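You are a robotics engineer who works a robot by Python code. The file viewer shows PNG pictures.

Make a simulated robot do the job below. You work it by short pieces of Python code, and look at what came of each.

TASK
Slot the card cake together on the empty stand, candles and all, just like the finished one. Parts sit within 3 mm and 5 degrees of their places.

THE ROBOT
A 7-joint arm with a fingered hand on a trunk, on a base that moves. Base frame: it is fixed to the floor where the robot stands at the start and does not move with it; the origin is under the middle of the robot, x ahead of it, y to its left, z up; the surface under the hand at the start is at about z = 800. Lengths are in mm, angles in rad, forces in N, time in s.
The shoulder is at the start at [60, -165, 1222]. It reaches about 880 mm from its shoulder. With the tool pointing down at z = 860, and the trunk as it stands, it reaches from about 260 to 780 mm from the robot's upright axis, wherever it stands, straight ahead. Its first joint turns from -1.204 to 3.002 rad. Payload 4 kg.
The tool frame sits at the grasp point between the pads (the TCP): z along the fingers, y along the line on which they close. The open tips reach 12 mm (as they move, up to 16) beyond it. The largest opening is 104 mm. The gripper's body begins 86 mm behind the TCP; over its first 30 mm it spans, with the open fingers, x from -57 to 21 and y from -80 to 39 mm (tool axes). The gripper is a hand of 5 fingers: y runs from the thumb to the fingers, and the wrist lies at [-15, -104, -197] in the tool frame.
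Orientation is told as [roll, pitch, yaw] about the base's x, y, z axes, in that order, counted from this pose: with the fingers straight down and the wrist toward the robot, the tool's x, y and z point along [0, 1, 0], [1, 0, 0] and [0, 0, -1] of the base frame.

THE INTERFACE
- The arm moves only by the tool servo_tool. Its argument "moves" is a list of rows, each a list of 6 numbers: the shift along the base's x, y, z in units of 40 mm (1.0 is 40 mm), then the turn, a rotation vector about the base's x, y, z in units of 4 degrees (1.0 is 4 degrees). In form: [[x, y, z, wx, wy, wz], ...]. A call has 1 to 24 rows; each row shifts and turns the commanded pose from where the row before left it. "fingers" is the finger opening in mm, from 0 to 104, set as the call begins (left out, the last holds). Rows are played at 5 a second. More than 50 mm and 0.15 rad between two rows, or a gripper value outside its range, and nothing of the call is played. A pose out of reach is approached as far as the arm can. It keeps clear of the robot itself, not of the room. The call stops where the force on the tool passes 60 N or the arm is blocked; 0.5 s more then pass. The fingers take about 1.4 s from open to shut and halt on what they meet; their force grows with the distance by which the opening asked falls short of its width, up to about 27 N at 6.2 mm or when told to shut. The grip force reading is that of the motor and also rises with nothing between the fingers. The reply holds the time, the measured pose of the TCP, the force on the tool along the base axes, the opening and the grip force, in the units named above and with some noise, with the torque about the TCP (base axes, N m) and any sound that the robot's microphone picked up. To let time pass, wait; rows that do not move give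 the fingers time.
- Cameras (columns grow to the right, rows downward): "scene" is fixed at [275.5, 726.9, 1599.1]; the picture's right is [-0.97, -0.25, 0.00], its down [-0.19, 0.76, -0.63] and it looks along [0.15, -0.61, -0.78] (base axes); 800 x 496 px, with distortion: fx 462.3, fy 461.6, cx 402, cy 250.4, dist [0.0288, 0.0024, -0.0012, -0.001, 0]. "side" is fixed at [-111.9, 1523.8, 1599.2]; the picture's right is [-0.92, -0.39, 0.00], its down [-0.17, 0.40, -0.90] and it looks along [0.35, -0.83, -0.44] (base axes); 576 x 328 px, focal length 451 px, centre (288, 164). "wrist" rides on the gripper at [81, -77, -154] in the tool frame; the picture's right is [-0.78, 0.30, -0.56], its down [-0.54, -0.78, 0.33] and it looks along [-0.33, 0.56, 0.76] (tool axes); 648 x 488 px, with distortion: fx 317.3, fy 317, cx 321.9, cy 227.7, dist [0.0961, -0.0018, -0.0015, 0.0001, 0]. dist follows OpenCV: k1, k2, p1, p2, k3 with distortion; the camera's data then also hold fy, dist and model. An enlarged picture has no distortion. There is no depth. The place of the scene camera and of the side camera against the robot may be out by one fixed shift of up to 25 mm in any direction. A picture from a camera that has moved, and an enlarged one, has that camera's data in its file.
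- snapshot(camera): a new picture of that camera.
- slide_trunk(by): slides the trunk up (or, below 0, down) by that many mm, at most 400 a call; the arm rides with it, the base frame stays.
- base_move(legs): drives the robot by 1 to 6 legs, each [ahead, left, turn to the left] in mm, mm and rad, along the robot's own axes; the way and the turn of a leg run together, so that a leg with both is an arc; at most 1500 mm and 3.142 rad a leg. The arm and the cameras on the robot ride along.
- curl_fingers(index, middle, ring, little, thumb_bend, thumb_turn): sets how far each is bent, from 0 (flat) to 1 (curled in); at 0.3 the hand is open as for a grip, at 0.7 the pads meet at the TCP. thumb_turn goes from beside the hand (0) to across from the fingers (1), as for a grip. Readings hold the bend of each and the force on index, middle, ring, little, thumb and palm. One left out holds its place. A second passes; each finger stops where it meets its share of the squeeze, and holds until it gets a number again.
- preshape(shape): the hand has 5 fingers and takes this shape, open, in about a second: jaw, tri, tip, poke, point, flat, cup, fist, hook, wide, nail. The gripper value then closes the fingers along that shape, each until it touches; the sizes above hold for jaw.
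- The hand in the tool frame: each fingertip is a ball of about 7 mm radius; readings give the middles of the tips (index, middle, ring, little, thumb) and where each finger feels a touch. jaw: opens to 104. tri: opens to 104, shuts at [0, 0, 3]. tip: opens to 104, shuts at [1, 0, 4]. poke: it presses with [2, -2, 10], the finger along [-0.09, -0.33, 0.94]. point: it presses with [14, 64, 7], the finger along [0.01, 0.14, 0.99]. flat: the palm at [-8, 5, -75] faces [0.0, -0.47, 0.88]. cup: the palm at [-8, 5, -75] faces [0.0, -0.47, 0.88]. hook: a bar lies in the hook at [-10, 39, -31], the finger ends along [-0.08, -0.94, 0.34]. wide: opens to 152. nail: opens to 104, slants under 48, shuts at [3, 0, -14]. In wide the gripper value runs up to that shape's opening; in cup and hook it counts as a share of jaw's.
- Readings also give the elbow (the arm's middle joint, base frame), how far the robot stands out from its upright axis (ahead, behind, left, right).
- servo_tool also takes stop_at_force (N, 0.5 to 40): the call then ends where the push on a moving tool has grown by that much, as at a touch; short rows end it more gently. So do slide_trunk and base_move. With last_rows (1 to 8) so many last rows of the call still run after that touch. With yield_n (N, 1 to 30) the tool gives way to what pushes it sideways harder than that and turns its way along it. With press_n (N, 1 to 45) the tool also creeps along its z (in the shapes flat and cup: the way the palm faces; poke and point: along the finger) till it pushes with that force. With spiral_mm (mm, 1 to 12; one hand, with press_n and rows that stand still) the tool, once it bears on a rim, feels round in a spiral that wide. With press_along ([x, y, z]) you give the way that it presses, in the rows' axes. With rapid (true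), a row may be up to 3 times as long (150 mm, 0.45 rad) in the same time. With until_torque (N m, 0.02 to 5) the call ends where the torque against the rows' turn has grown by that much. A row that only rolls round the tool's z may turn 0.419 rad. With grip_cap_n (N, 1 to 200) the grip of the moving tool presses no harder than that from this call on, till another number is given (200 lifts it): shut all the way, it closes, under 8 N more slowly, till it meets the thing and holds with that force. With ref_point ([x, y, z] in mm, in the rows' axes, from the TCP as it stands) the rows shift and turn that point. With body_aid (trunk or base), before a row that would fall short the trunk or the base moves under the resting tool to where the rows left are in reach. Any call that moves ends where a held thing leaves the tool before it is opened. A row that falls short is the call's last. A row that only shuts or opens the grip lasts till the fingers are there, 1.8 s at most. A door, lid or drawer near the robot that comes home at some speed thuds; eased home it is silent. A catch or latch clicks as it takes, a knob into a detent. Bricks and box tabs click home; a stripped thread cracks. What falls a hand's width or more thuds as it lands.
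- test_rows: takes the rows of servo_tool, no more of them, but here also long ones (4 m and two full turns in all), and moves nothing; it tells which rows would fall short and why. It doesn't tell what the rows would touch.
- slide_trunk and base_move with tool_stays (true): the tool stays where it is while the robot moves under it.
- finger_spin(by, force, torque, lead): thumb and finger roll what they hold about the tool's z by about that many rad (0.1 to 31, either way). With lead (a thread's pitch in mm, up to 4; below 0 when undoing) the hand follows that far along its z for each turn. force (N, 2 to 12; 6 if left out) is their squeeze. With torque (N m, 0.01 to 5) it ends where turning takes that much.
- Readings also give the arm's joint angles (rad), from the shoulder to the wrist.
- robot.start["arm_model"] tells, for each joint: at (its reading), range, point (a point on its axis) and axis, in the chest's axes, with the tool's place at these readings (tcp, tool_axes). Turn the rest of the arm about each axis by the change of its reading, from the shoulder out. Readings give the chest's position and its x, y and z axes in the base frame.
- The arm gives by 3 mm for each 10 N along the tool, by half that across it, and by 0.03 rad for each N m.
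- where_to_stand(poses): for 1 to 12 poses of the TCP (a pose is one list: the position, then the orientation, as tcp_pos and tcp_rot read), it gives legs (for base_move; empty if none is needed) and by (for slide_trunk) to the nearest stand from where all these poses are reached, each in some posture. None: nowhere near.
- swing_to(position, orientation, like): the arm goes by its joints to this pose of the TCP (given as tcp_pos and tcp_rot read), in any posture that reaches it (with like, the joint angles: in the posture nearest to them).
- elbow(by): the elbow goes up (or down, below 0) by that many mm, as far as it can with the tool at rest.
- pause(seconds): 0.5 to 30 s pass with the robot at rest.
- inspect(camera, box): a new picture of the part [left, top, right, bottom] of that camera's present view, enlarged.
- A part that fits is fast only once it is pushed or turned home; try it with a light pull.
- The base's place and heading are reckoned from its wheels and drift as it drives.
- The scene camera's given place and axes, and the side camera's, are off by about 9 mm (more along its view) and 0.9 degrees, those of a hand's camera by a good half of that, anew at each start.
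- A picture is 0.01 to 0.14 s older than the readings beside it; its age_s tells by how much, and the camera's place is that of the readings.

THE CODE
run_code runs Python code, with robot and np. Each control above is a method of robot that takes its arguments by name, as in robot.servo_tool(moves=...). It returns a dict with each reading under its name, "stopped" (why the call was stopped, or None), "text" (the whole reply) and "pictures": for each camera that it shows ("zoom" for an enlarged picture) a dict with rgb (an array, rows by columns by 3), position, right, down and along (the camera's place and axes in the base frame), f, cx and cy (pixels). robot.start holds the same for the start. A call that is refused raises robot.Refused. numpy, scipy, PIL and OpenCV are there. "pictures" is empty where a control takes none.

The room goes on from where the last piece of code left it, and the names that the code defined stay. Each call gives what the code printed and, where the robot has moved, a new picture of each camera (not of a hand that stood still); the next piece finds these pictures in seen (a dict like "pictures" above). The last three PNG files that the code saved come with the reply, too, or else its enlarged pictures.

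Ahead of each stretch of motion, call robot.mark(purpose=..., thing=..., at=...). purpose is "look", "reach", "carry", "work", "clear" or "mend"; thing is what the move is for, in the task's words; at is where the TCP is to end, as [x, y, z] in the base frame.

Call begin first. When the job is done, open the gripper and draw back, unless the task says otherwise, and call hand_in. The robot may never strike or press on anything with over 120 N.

Request:
begin()

```text
The code runs in /workdir/runs/start0.
clock: 0.0
tcp_pos: [424.7, -309.5, 1027.1]
tcp_rot: [0.003, -0.001, 0.0]
contact_force: [0.0, -0.1, 0.0]
ft_torque: [-0.03, 0.01, 0.04]
width: 103.5
grip_force: 0.1
shape: jaw
bend: [0.3, 0.3, 0.3, 0.3, 0.3, 0.97]
finger forces: [0.0, 0.1, 0.0, 0.1, 0.0, 0.0]
fingertips: [[5.7, 58.1, 1.9], [-11.8, 59.7, 3.4], [-27.9, 58.9, -0.3], [-42.6, 56.8, -19.2], [-0.4, -59.4, 2.4]]
joint angles: [1.206, 1.644, -1.208, 2.316, -2.0, 1.066, -2.344]
elbow: [56.5, -505.6, 1232.7]
trunk travel left (down, up): [-717.0, 193.0]
robot x, y, heading: [3.5, 2.2, -0.001]
stands out: [500.0, 240.0, 240.0, 578.0]
chest position: [1.5, -4.8, 1221.9]
chest axes: [[1.0, 0.0, -0.0011], [0.0, 1.0, 0.0037], [0.0011, -0.0037, 1.0]]
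at 0 s; pictures: scene, wrist, side
```

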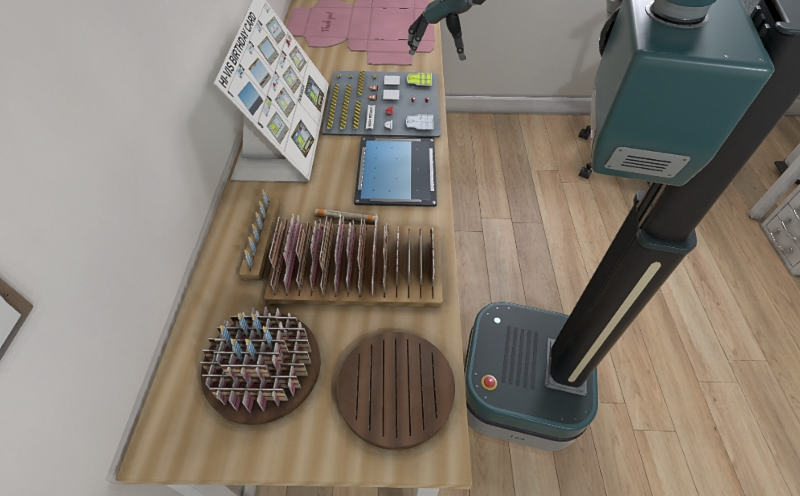

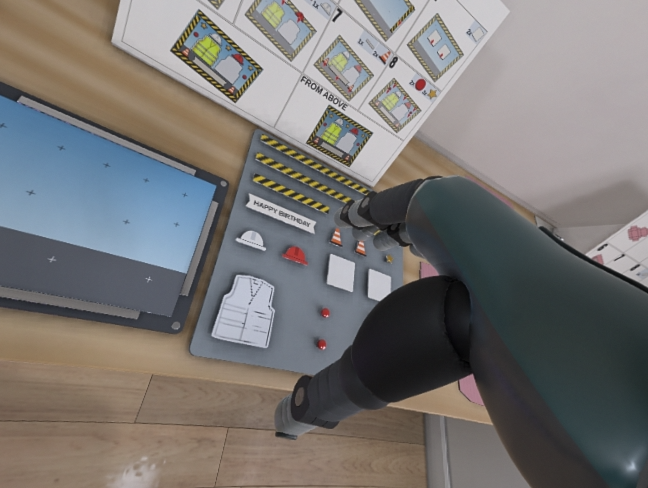

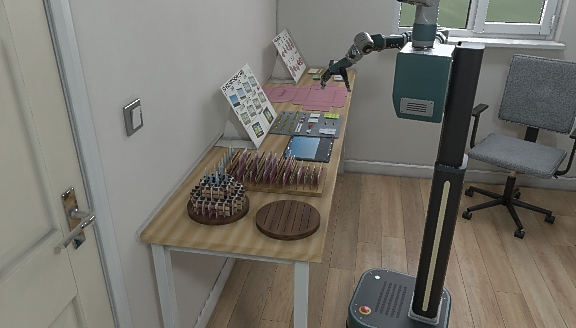

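```python
from PIL import Image
import numpy as np, cv2
print(robot.start.keys())
print(robot.start['arm_model'])
def sv(r,name):
    p=r['pictures']
    k=list(p.keys())[0]
    Image.fromarray(p[k]['rgb']).save(name)
    return p[k]
z1=sv(robot.inspect(camera='scene',box=[190,295,330,435]),'z1.png')
z2=sv(robot.inspect(camera='scene',box=[230,180,450,315]),'z2.png')
z3=sv(robot.inspect(camera='scene',box=[325,320,465,460]),'z3.png')
print({k:v for k,v in z1.items() if k!='rgb'}, z1['rgb'].shape)
```

```text
dict_keys(['stopped', 'text', 'clock', 'tcp_pos', 'tcp_rot', 'contact_force', 'ft_torque', 'width', 'grip_force', 'shape', 'bend', 'finger forces', 'fingertips', 'joint angles', 'elbow', 'trunk travel left (down, up)', 'robot x, y, heading', 'stands out', 'chest position', 'chest axes', 'pictures', 'arm_model'])
{'at': [1.20585, 1.64393, -1.20812, 2.3164, -1.99962, 1.06692, -2.34485], 'range': [[-1.15192, 2.96706], [-0.40143, 2.56563], [-2.56563, 2.56563], [0.03491, 2.51327], [-2.86234, 2.86234], [-2.00713, 2.00713], [-3.00197, 3.00197]], 'point': [[58.7, -90.5, 0.3], [58.7, -160.5, 0.6], [51.7, -262.2, 3.6], [55.4, -501.0, 10.6], [147.8, -452.4, 9.0], [317.3, -316.1, 4.6], [350.5, -316.4, -39.2]], 'axis': [[0.0, -1.0, 0.0037], [-0.3558, -0.0034, -0.9345], [-0.0683, -0.9972, 0.0296], [0.002, 0.0296, 0.9996], [0.7793, 0.6264, -0.0201], [-0.5708, 0.6961, -0.4355], [0.6028, -0.0049, -0.7978]], 'slides': [False, False, False, False, False, False, False], 'tcp': [422.0, -302.3, -192.6], 'tool_axes': [[-0.0003, 1.0, -0.0063], [1.0, 0.0003, 0.0013], [0.0013, -0.0063, -1.0]]}
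{'position': array([ 275.5,  726.9, 1599.1]), 'right': array([-0.9692, -0.2463,  0.    ]), 'down': array([-0.1922,  0.7561, -0.6256]), 'along': array([ 0.1541, -0.6063, -0.7801]), 'f': 1652.6, 'cx': 903.8, 'cy': -159.1, 'age_s': 0.049} (499, 800, 3)
at 0 s; pictures: z1.png, z2.png, z3.png
```

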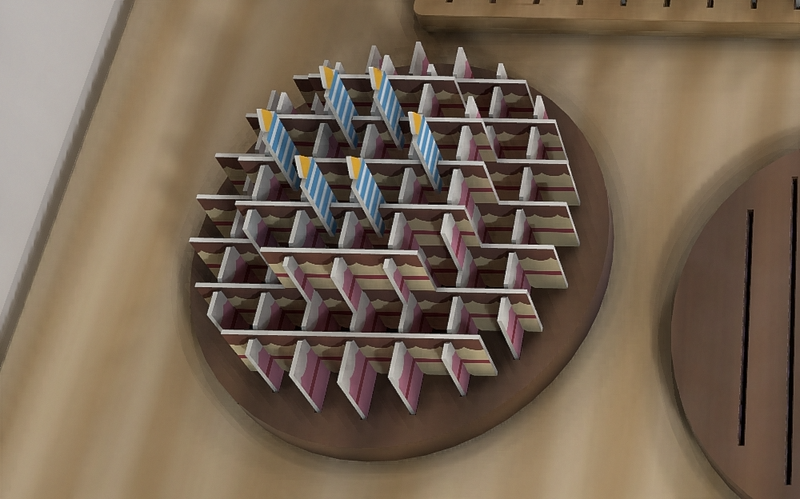

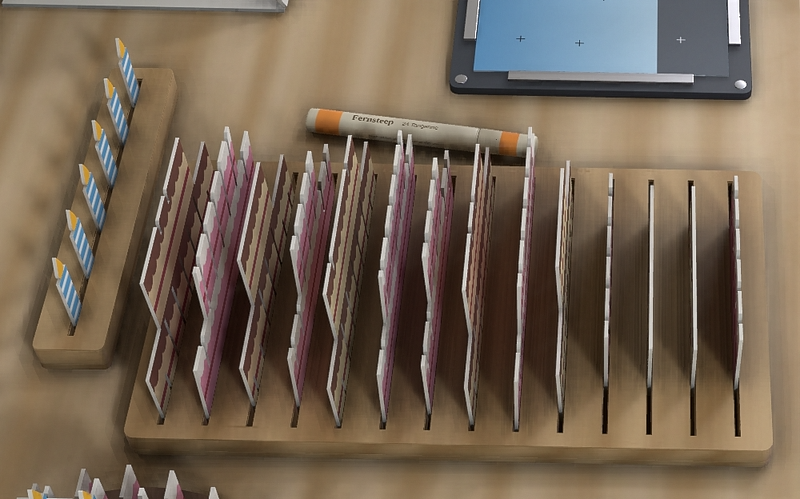

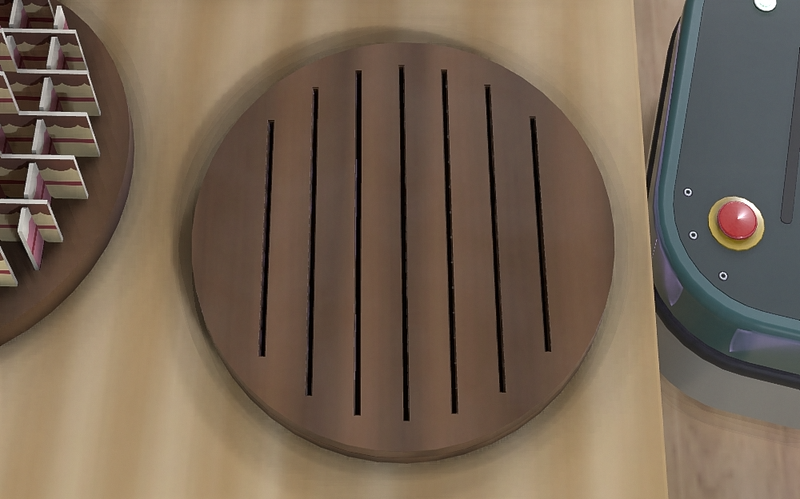

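```python
Z={}
def ins(cam,box,name):
    r=robot.inspect(camera=cam,box=box)
    p=sv(r,name+'.png'); Z[name]=p
    return p
ins('side',[180,140,330,245],'s1')
ins('side',[180,160,260,230],'s2')
ins('side',[235,145,330,200],'s3')
for k in ['s1','s2','s3']: print({a:b for a,b in Z[k].items() if a!='rgb'}, Z[k]['rgb'].shape)
```

```text
{'position': array([-111.9, 1523.8, 1599.2]), 'right': array([-0.919 , -0.3942,  0.    ]), 'down': array([-0.1731,  0.4036, -0.8984]), 'along': array([ 0.3541, -0.8256, -0.4392]), 'f': 1407.5, 'cx': 391.1, 'cy': 75.0, 'age_s': 0.056} (328, 576, 3)
{'position': array([-111.9, 1523.8, 1599.2]), 'right': array([-0.919 , -0.3942,  0.    ]), 'down': array([-0.1731,  0.4036, -0.8984]), 'along': array([ 0.3541, -0.8256, -0.4392]), 'f': 2111.3, 'cx': 606.6, 'cy': 18.7, 'age_s': 0.056} (328, 576, 3)
{'position': array([-111.9, 1523.8, 1599.2]), 'right': array([-0.919 , -0.3942,  0.    ]), 'down': array([-0.1731,  0.4036, -0.8984]), 'along': array([ 0.3541, -0.8256, -0.4392]), 'f': 2687.1, 'cx': 320.8, 'cy': 113.3, 'age_s': 0.056} (328, 576, 3)
at 0 s; pictures: s1.png, s2.png, s3.png
```

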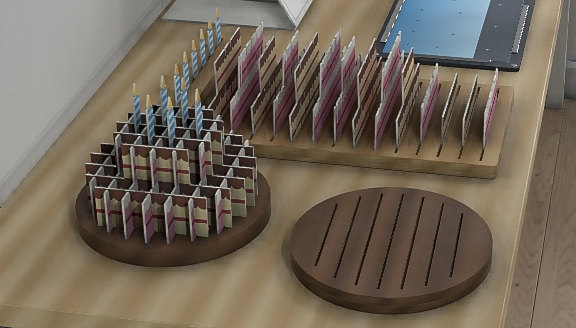

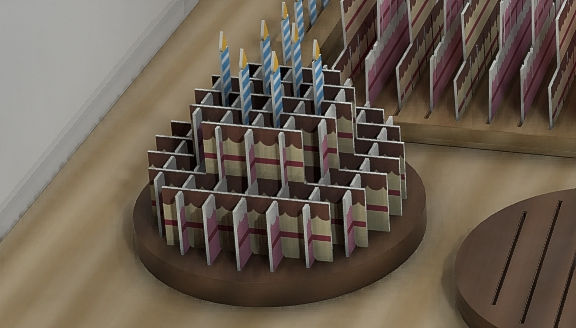

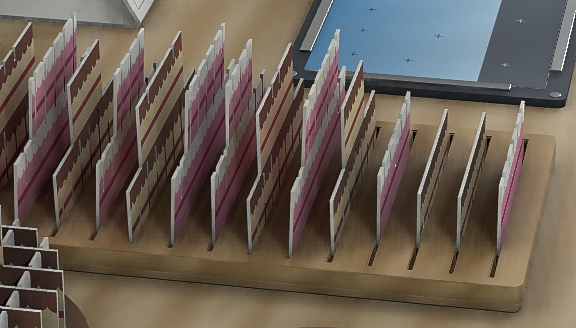

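```python
ins('scene',[255,210,365,305],'r1')
ins('scene',[345,210,455,305],'r2')
ins('scene',[195,300,325,425],'c1')
for k in ['r1','r2','c1']: print({a:b for a,b in Z[k].items() if a!='rgb'}, Z[k]['rgb'].shape)
```

```text
{'position': array([ 275.5,  726.9, 1599.1]), 'right': array([-0.9692, -0.2463,  0.    ]), 'down': array([-0.1922,  0.7561, -0.6256]), 'along': array([ 0.1541, -0.6063, -0.7801]), 'f': 2426.7, 'cx': 881.3, 'cy': 212.3, 'age_s': 0.049} (499, 800, 3)
{'position': array([ 275.5,  726.9, 1599.1]), 'right': array([-0.9692, -0.2463,  0.    ]), 'down': array([-0.1922,  0.7561, -0.6256]), 'along': array([ 0.1541, -0.6063, -0.7801]), 'f': 2424.6, 'cx': 410.4, 'cy': 212.1, 'age_s': 0.049} (499, 800, 3)
{'position': array([ 275.5,  726.9, 1599.1]), 'right': array([-0.9692, -0.2463,  0.    ]), 'down': array([-0.1922,  0.7561, -0.6256]), 'along': array([ 0.1541, -0.6063, -0.7801]), 'f': 1850.0, 'cx': 964.4, 'cy': -197.9, 'age_s': 0.049} (499, 800, 3)
at 0 s; pictures: r1.png, r2.png, c1.png
```

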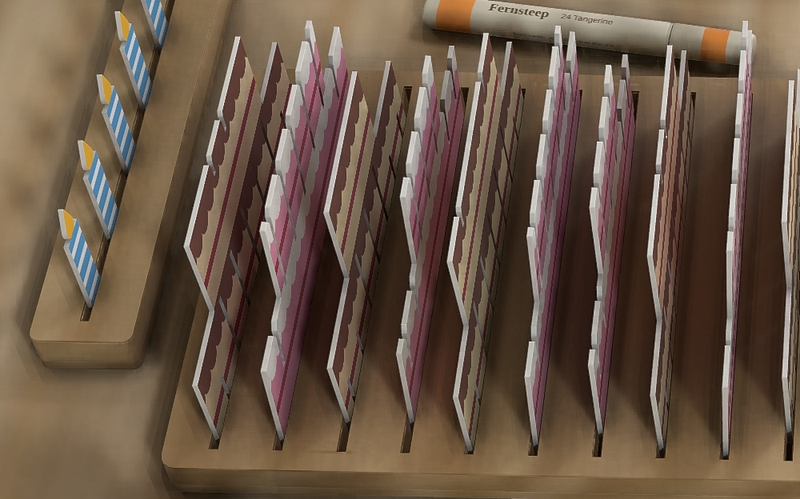

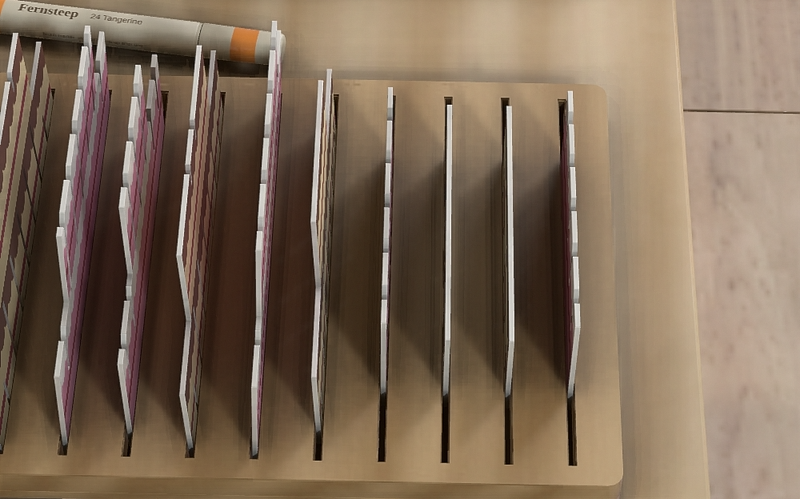

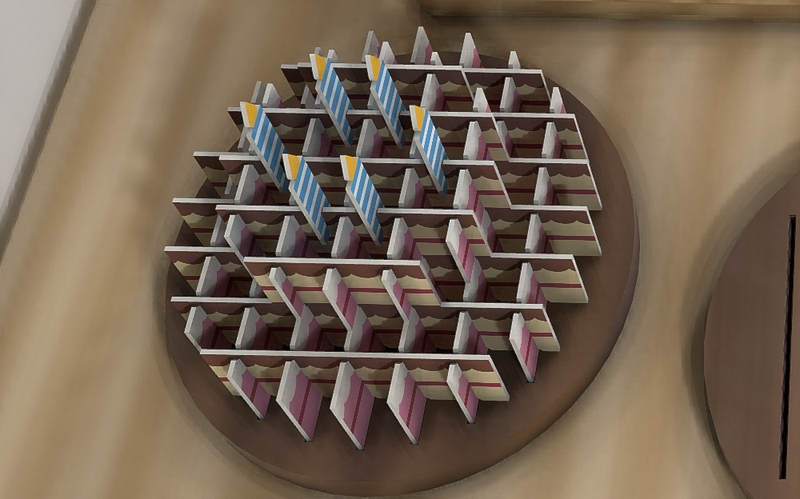

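```python
def ray(p,u,v):
    if 'dist' in p and p['dist'] is not None:
        K=np.array([[p['f'],0,p['cx']],[0,p.get('fy',p['f']),p['cy']],[0,0,1.]])
        xy=cv2.undistortPoints(np.array([[[u,v]]],float),K,np.array(p['dist'],float))[0,0]
    else:
        xy=np.array([(u-p['cx'])/p['f'],(v-p['cy'])/p.get('fy',p['f'])])
    d=xy[0]*np.array(p['right'])+xy[1]*np.array(p['down'])+np.array(p['along'])
    return np.array(p['position'],float),d/np.linalg.norm(d)
def onz(p,u,v,z):
    o,d=ray(p,u,v); return o+d*(z-o[2])/d[2]
def proj(p,P):
    P=np.atleast_2d(np.array(P,float))-np.array(p['position'])
    c=np.stack([P@np.array(p['right']),P@np.array(p['down']),P@np.array(p['along'])],1)
    x=c[:,0]/c[:,2]; y=c[:,1]/c[:,2]
    if 'dist' in p and p['dist'] is not None:
        k1,k2,p1,p2,k3=p['dist']; r2=x*x+y*y
        f=1+k1*r2+k2*r2**2+k3*r2**3
        x,y=x*f+2*p1*x*y+p2*(r2+2*x*x), y*f+p1*(r2+2*y*y)+2*p2*x*y
    return np.stack([p['f']*x+p['cx'],p.get('fy',p['f'])*y+p['cy']],1)
def tri(obs):
    A=np.zeros((3,3));b=np.zeros(3);R=[]
    for p,u,v in obs:
        o,d=ray(p,u,v);M=np.eye(3)-np.outer(d,d);A+=M;b+=M@o;R.append((o,M))
    X=np.linalg.solve(A,b)
    return X,[round(float(np.linalg.norm(M@(X-o))),2) for o,M in R]
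np.set_printoptions(precision=2,suppress=True,linewidth=160)
print({k:v for k,v in robot.start['pictures']['scene'].items() if k!='rgb'})
print({k:v for k,v in robot.start['pictures']['wrist'].items() if k!='rgb'})
far=[(271,121),(316,88),(359,71),(402,66),(444,70),(488,85),(533,117)]
near=[(262,355),(309,395),(357,415),(406,420),(454,413),(502,392),(548,351)]
sfar=[(335,204),(361,194),(382,192),(403,194),(423,197),(443,204),(463,214)]
snear=[(312,264),(327,277),(345,285),(365,289),(389,289),(416,286),(451,277)]
for a,b in zip(far+near,sfar+snear):
    print(onz(z3,*a,820), tri([(z3,*a),(Z['s1'],*b)]))
ins('side',[250,195,326,243],'s4')
ins('scene',[330,325,463,408],'t1')
ins('scene',[330,375,463,458],'t2')
```

```text
{'position': array([ 275.5,  726.9, 1599.1]), 'right': array([-0.97, -0.25,  0.  ]), 'down': array([-0.19,  0.76, -0.63]), 'along': array([ 0.15, -0.61, -0.78]), 'f': 462.3, 'cx': 402.0, 'cy': 250.4, 'fy': 461.6, 'dist': array([ 0.03,  0.  , -0.  , -0.  ,  0.  ]), 'model': 'radial', 'age_s': 0.049}
{'position': array([ 347.3, -230. , 1180.5]), 'right': array([ 0.3 , -0.78,  0.56]), 'down': array([-0.78, -0.54, -0.33]), 'along': array([ 0.56, -0.33, -0.76]), 'f': 317.3, 'cx': 321.9, 'cy': 227.7, 'fy': 317.0, 'dist': array([ 0.1, -0. , -0. ,  0. ,  0. ]), 'model': 'radial', 'age_s': 0.05}
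[445.77 376.12 820.  ] (array([443.94, 378.82, 826.45]), [0.46, 0.46])
[428.78 352.62 820.  ] (array([425.03, 357.2 , 831.16]), [1.74, 1.74])
[409.82 337.7  820.  ] (array([407.03, 341.78, 829.38]), [1.31, 1.31])
[388.79 329.36 820.  ] (array([386.8 , 331.97, 826.26]), [1.22, 1.22])
[366.93 326.21 820.  ] (array([365.18, 328.56, 825.75]), [1.22, 1.22])
[342.72 328.97 820.  ] (array([341.47, 330.36, 823.77]), [1.06, 1.06])
[316.34 340.93 820.  ] (array([314.81, 342.51, 824.7 ]), [1.46, 1.46])
[413.92 490.48 820.  ] (array([412.94, 493.85, 829.88]), [0.86, 0.86])
[387.4  502.56 820.  ] (array([388.58, 506.43, 829.18]), [2.79, 2.79])
[363.59 505.71 820.  ] (array([366.35, 509.96, 828.36]), [4.15, 4.15])
[341.36 502.33 820.  ] (array([345.43, 507.07, 827.87]), [5.33, 5.33])
[320.89 493.94 820.  ] (array([324.7 , 498.69, 828.28]), [4.84, 4.84])
[301.69 479.38 820.  ] (array([304.58, 483.44, 827.46]), [3.55, 3.55])
[284.94 455.79 820.  ] (array([283.79, 457.42, 826.34]), [1.2, 1.2])
at 0 s; pictures: s4.png, t1.png, t2.png
```

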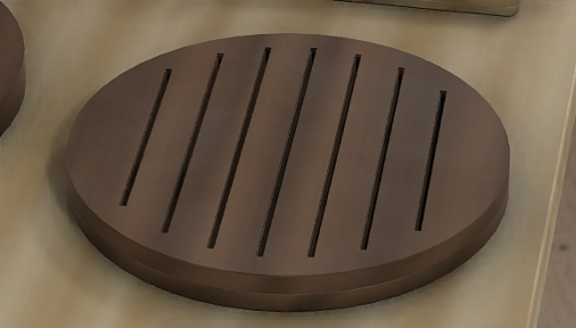

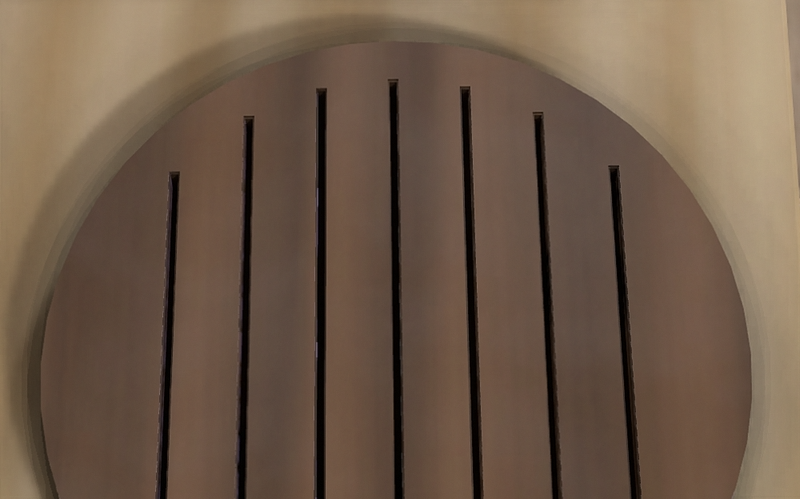

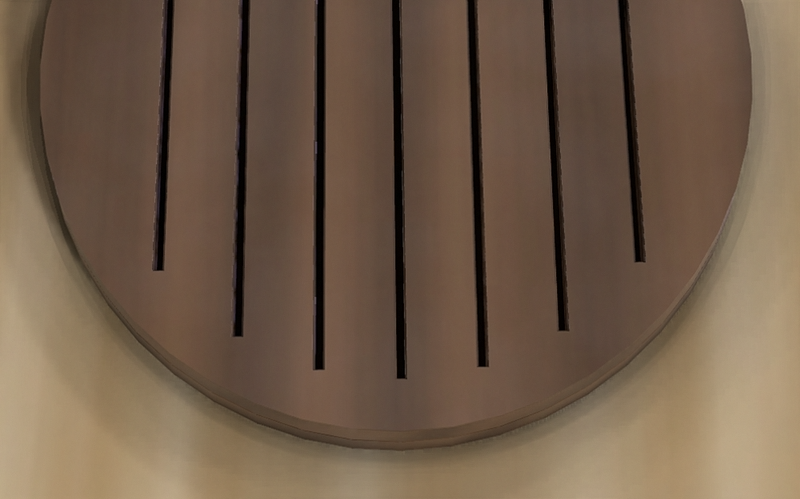

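```python
def big(p,name,s=2,box=None):
    im=Image.fromarray(p['rgb'])
    if box: im=im.crop(box)
    im.resize((int(im.width*s),int(im.height*s)),Image.LANCZOS).save(name)
ins('scene',[192,300,325,383],'c2')
ins('scene',[192,345,325,428],'c3')
ins('side',[180,170,260,216],'c4')
big(Z['c2'],'a.png');big(Z['c3'],'b.png');big(Z['c4'],'c.png',2.6)
print([Z[k]['f'] for k in ['c2','c3','c4']])
```

```text
[2777.7, 2780.4, 3212.9]
at 0 s; pictures: a.png, b.png, c.png
```

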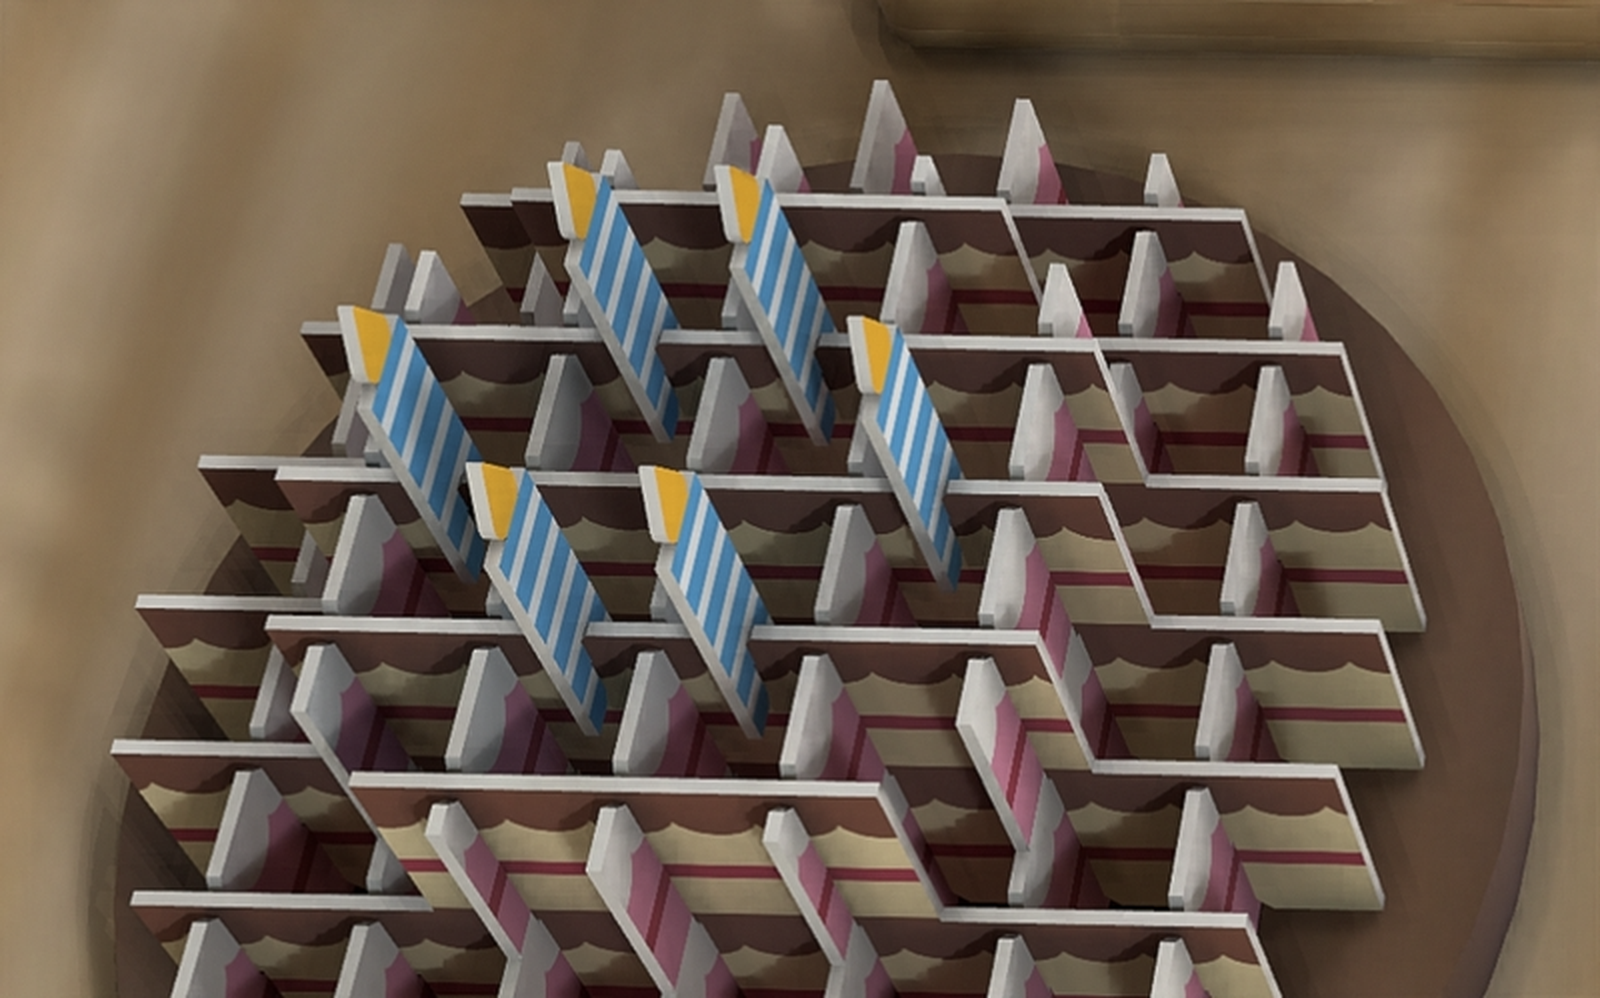

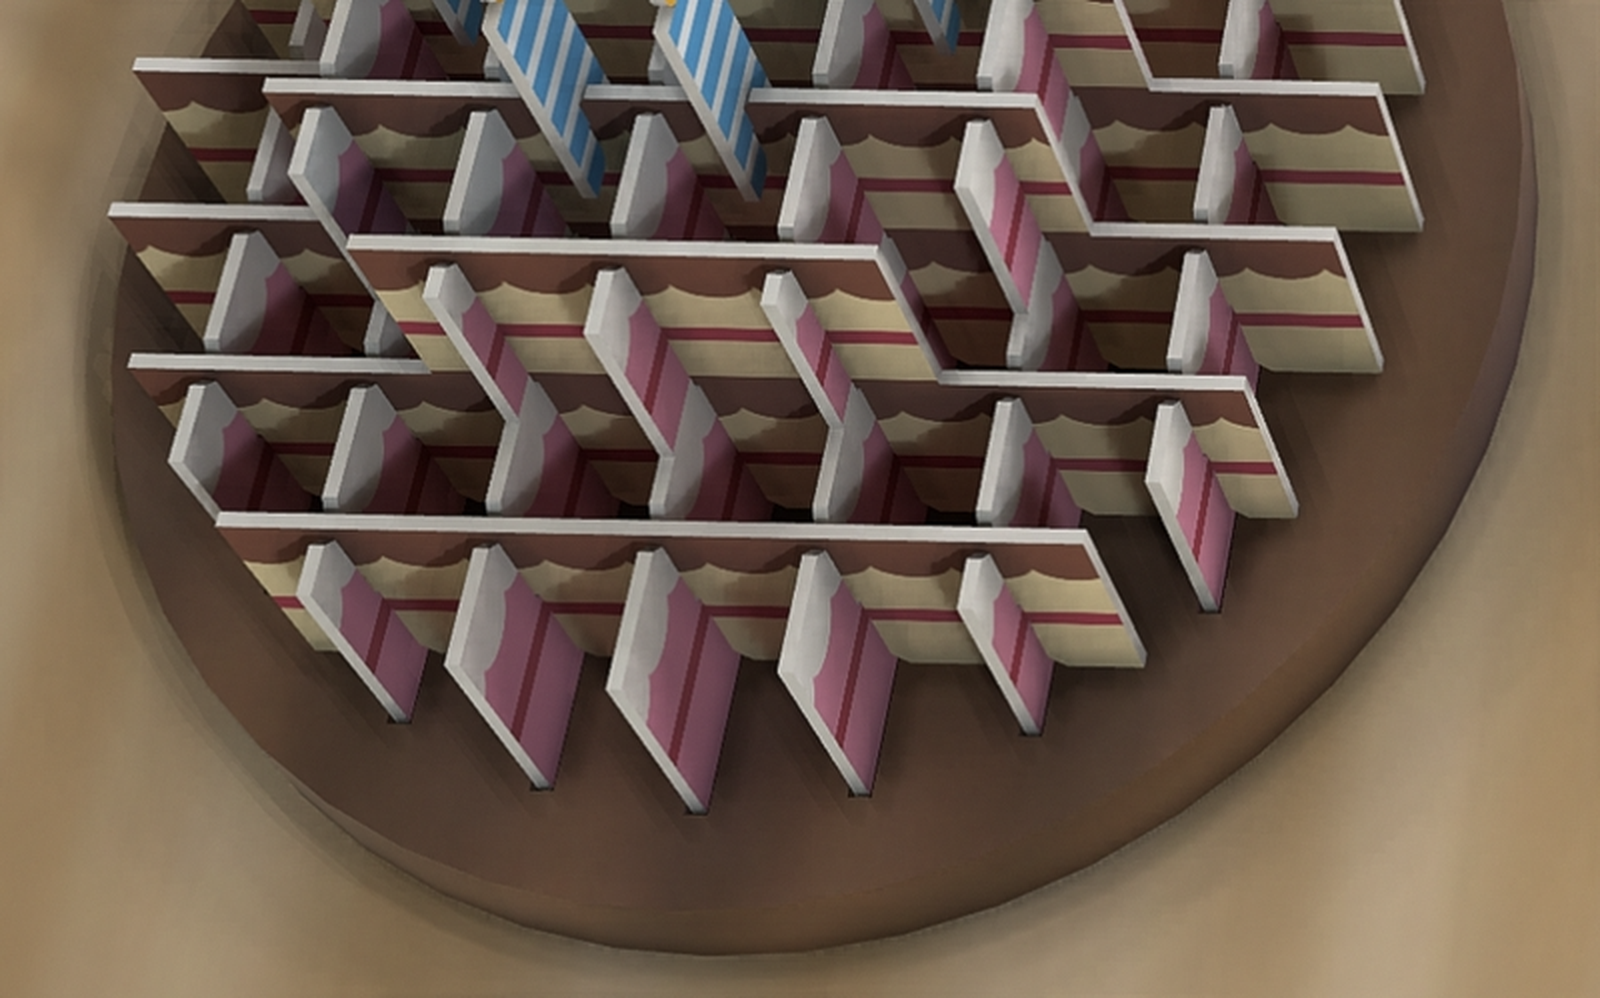

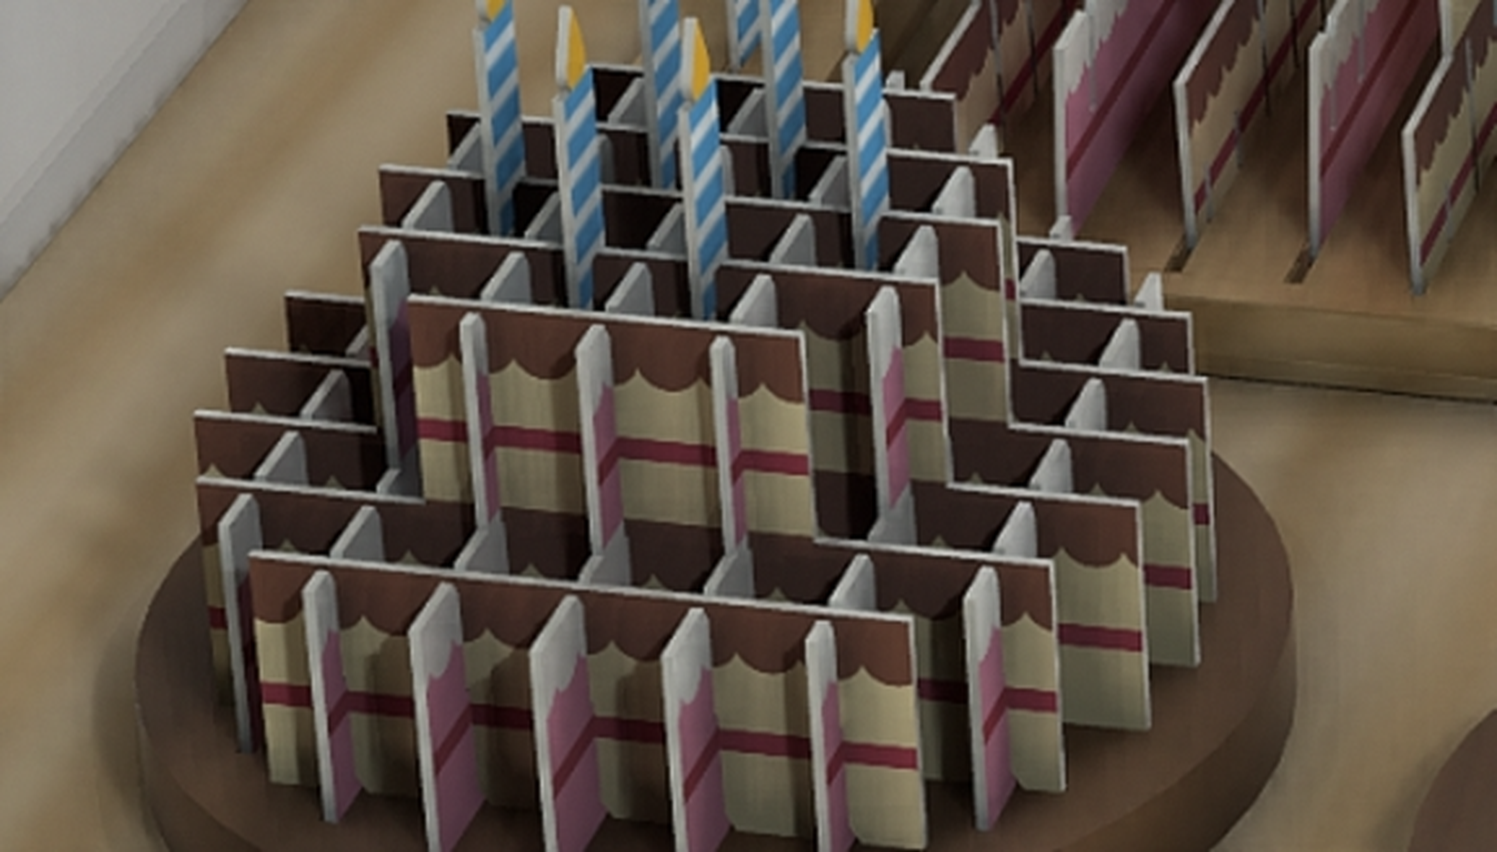

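```python
import time
def zoom(cam,box):
    r=robot.inspect(camera=cam,box=[float(x) for x in box]); p=list(r['pictures'].values())[0]
    return p
def mosaic(cam,box,S=6,size=None):
    W,H={'scene':(800,496),'side':(576,328),'wrist':(648,488)}[cam]
    tw,th=W/S,H/S
    nx=int(np.ceil((box[2]-box[0]-tw)/(tw*0.9)))+1; ny=int(np.ceil((box[3]-box[1]-th)/(th*0.9)))+1
    nx=max(nx,1);ny=max(ny,1)
    T=[]
    for y in np.linspace(box[1],max(box[3]-th,box[1]),ny):
        for x in np.linspace(box[0],max(box[2]-tw,box[0]),nx):
            T.append(zoom(cam,[x,y,x+tw,y+th]))
    f=float(np.mean([t['f'] for t in T]))
    x0=min(-t['cx']/t['f'] for t in T);x1=max((t['rgb'].shape[1]-t['cx'])/t['f'] for t in T)
    y0=min(-t['cy']/t['f'] for t in T);y1=max((t['rgb'].shape[0]-t['cy'])/t['f'] for t in T)
    w,h=int((x1-x0)*f),int((y1-y0)*f);cx,cy=-x0*f,-y0*f
    acc=np.zeros((h,w,3),np.float32);ws=np.zeros((h,w),np.float32)
    for t in T:
        s=f/t['f'];M=np.array([[s,0,cx-s*t['cx']],[0,s,cy-s*t['cy']]])
        hh,ww=t['rgb'].shape[:2]
        wt=np.minimum.outer(np.minimum(np.arange(hh),np.arange(hh)[::-1]),np.minimum(np.arange(ww),np.arange(ww)[::-1])).astype(np.float32).clip(0,30)
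        wt=cv2.warpAffine(wt,M,(w,h)); acc+=cv2.warpAffine(t['rgb'].astype(np.float32),M,(w,h),flags=cv2.INTER_CUBIC,borderMode=cv2.BORDER_REPLICATE)*wt[...,None];ws+=wt
    out=dict(T[0]);out.update(rgb=(acc/np.maximum(ws,1e-6)[...,None]).clip(0,255).astype(np.uint8),f=f,cx=cx,cy=cy)
    return out
t=time.time()
M0=mosaic('scene',[185,180,475,465]); S0=mosaic('side',[180,135,335,250])
print(time.time()-t,M0['rgb'].shape,S0['rgb'].shape,[ (m['f'],m['cx'],m['cy']) for m in (M0,S0)])
big(M0,'a.png',1);big(S0,'b.png',2)
```

```text
27.73034358024597 (1715, 1738, 3) (689, 929, 3) [(2783.7083333333335, 1298.60512354304, 425.1077031846674), (2702.433333333333, 647.9278705108749, 173.93432646162574)]
at 0 s; pictures: a.png, b.png
```

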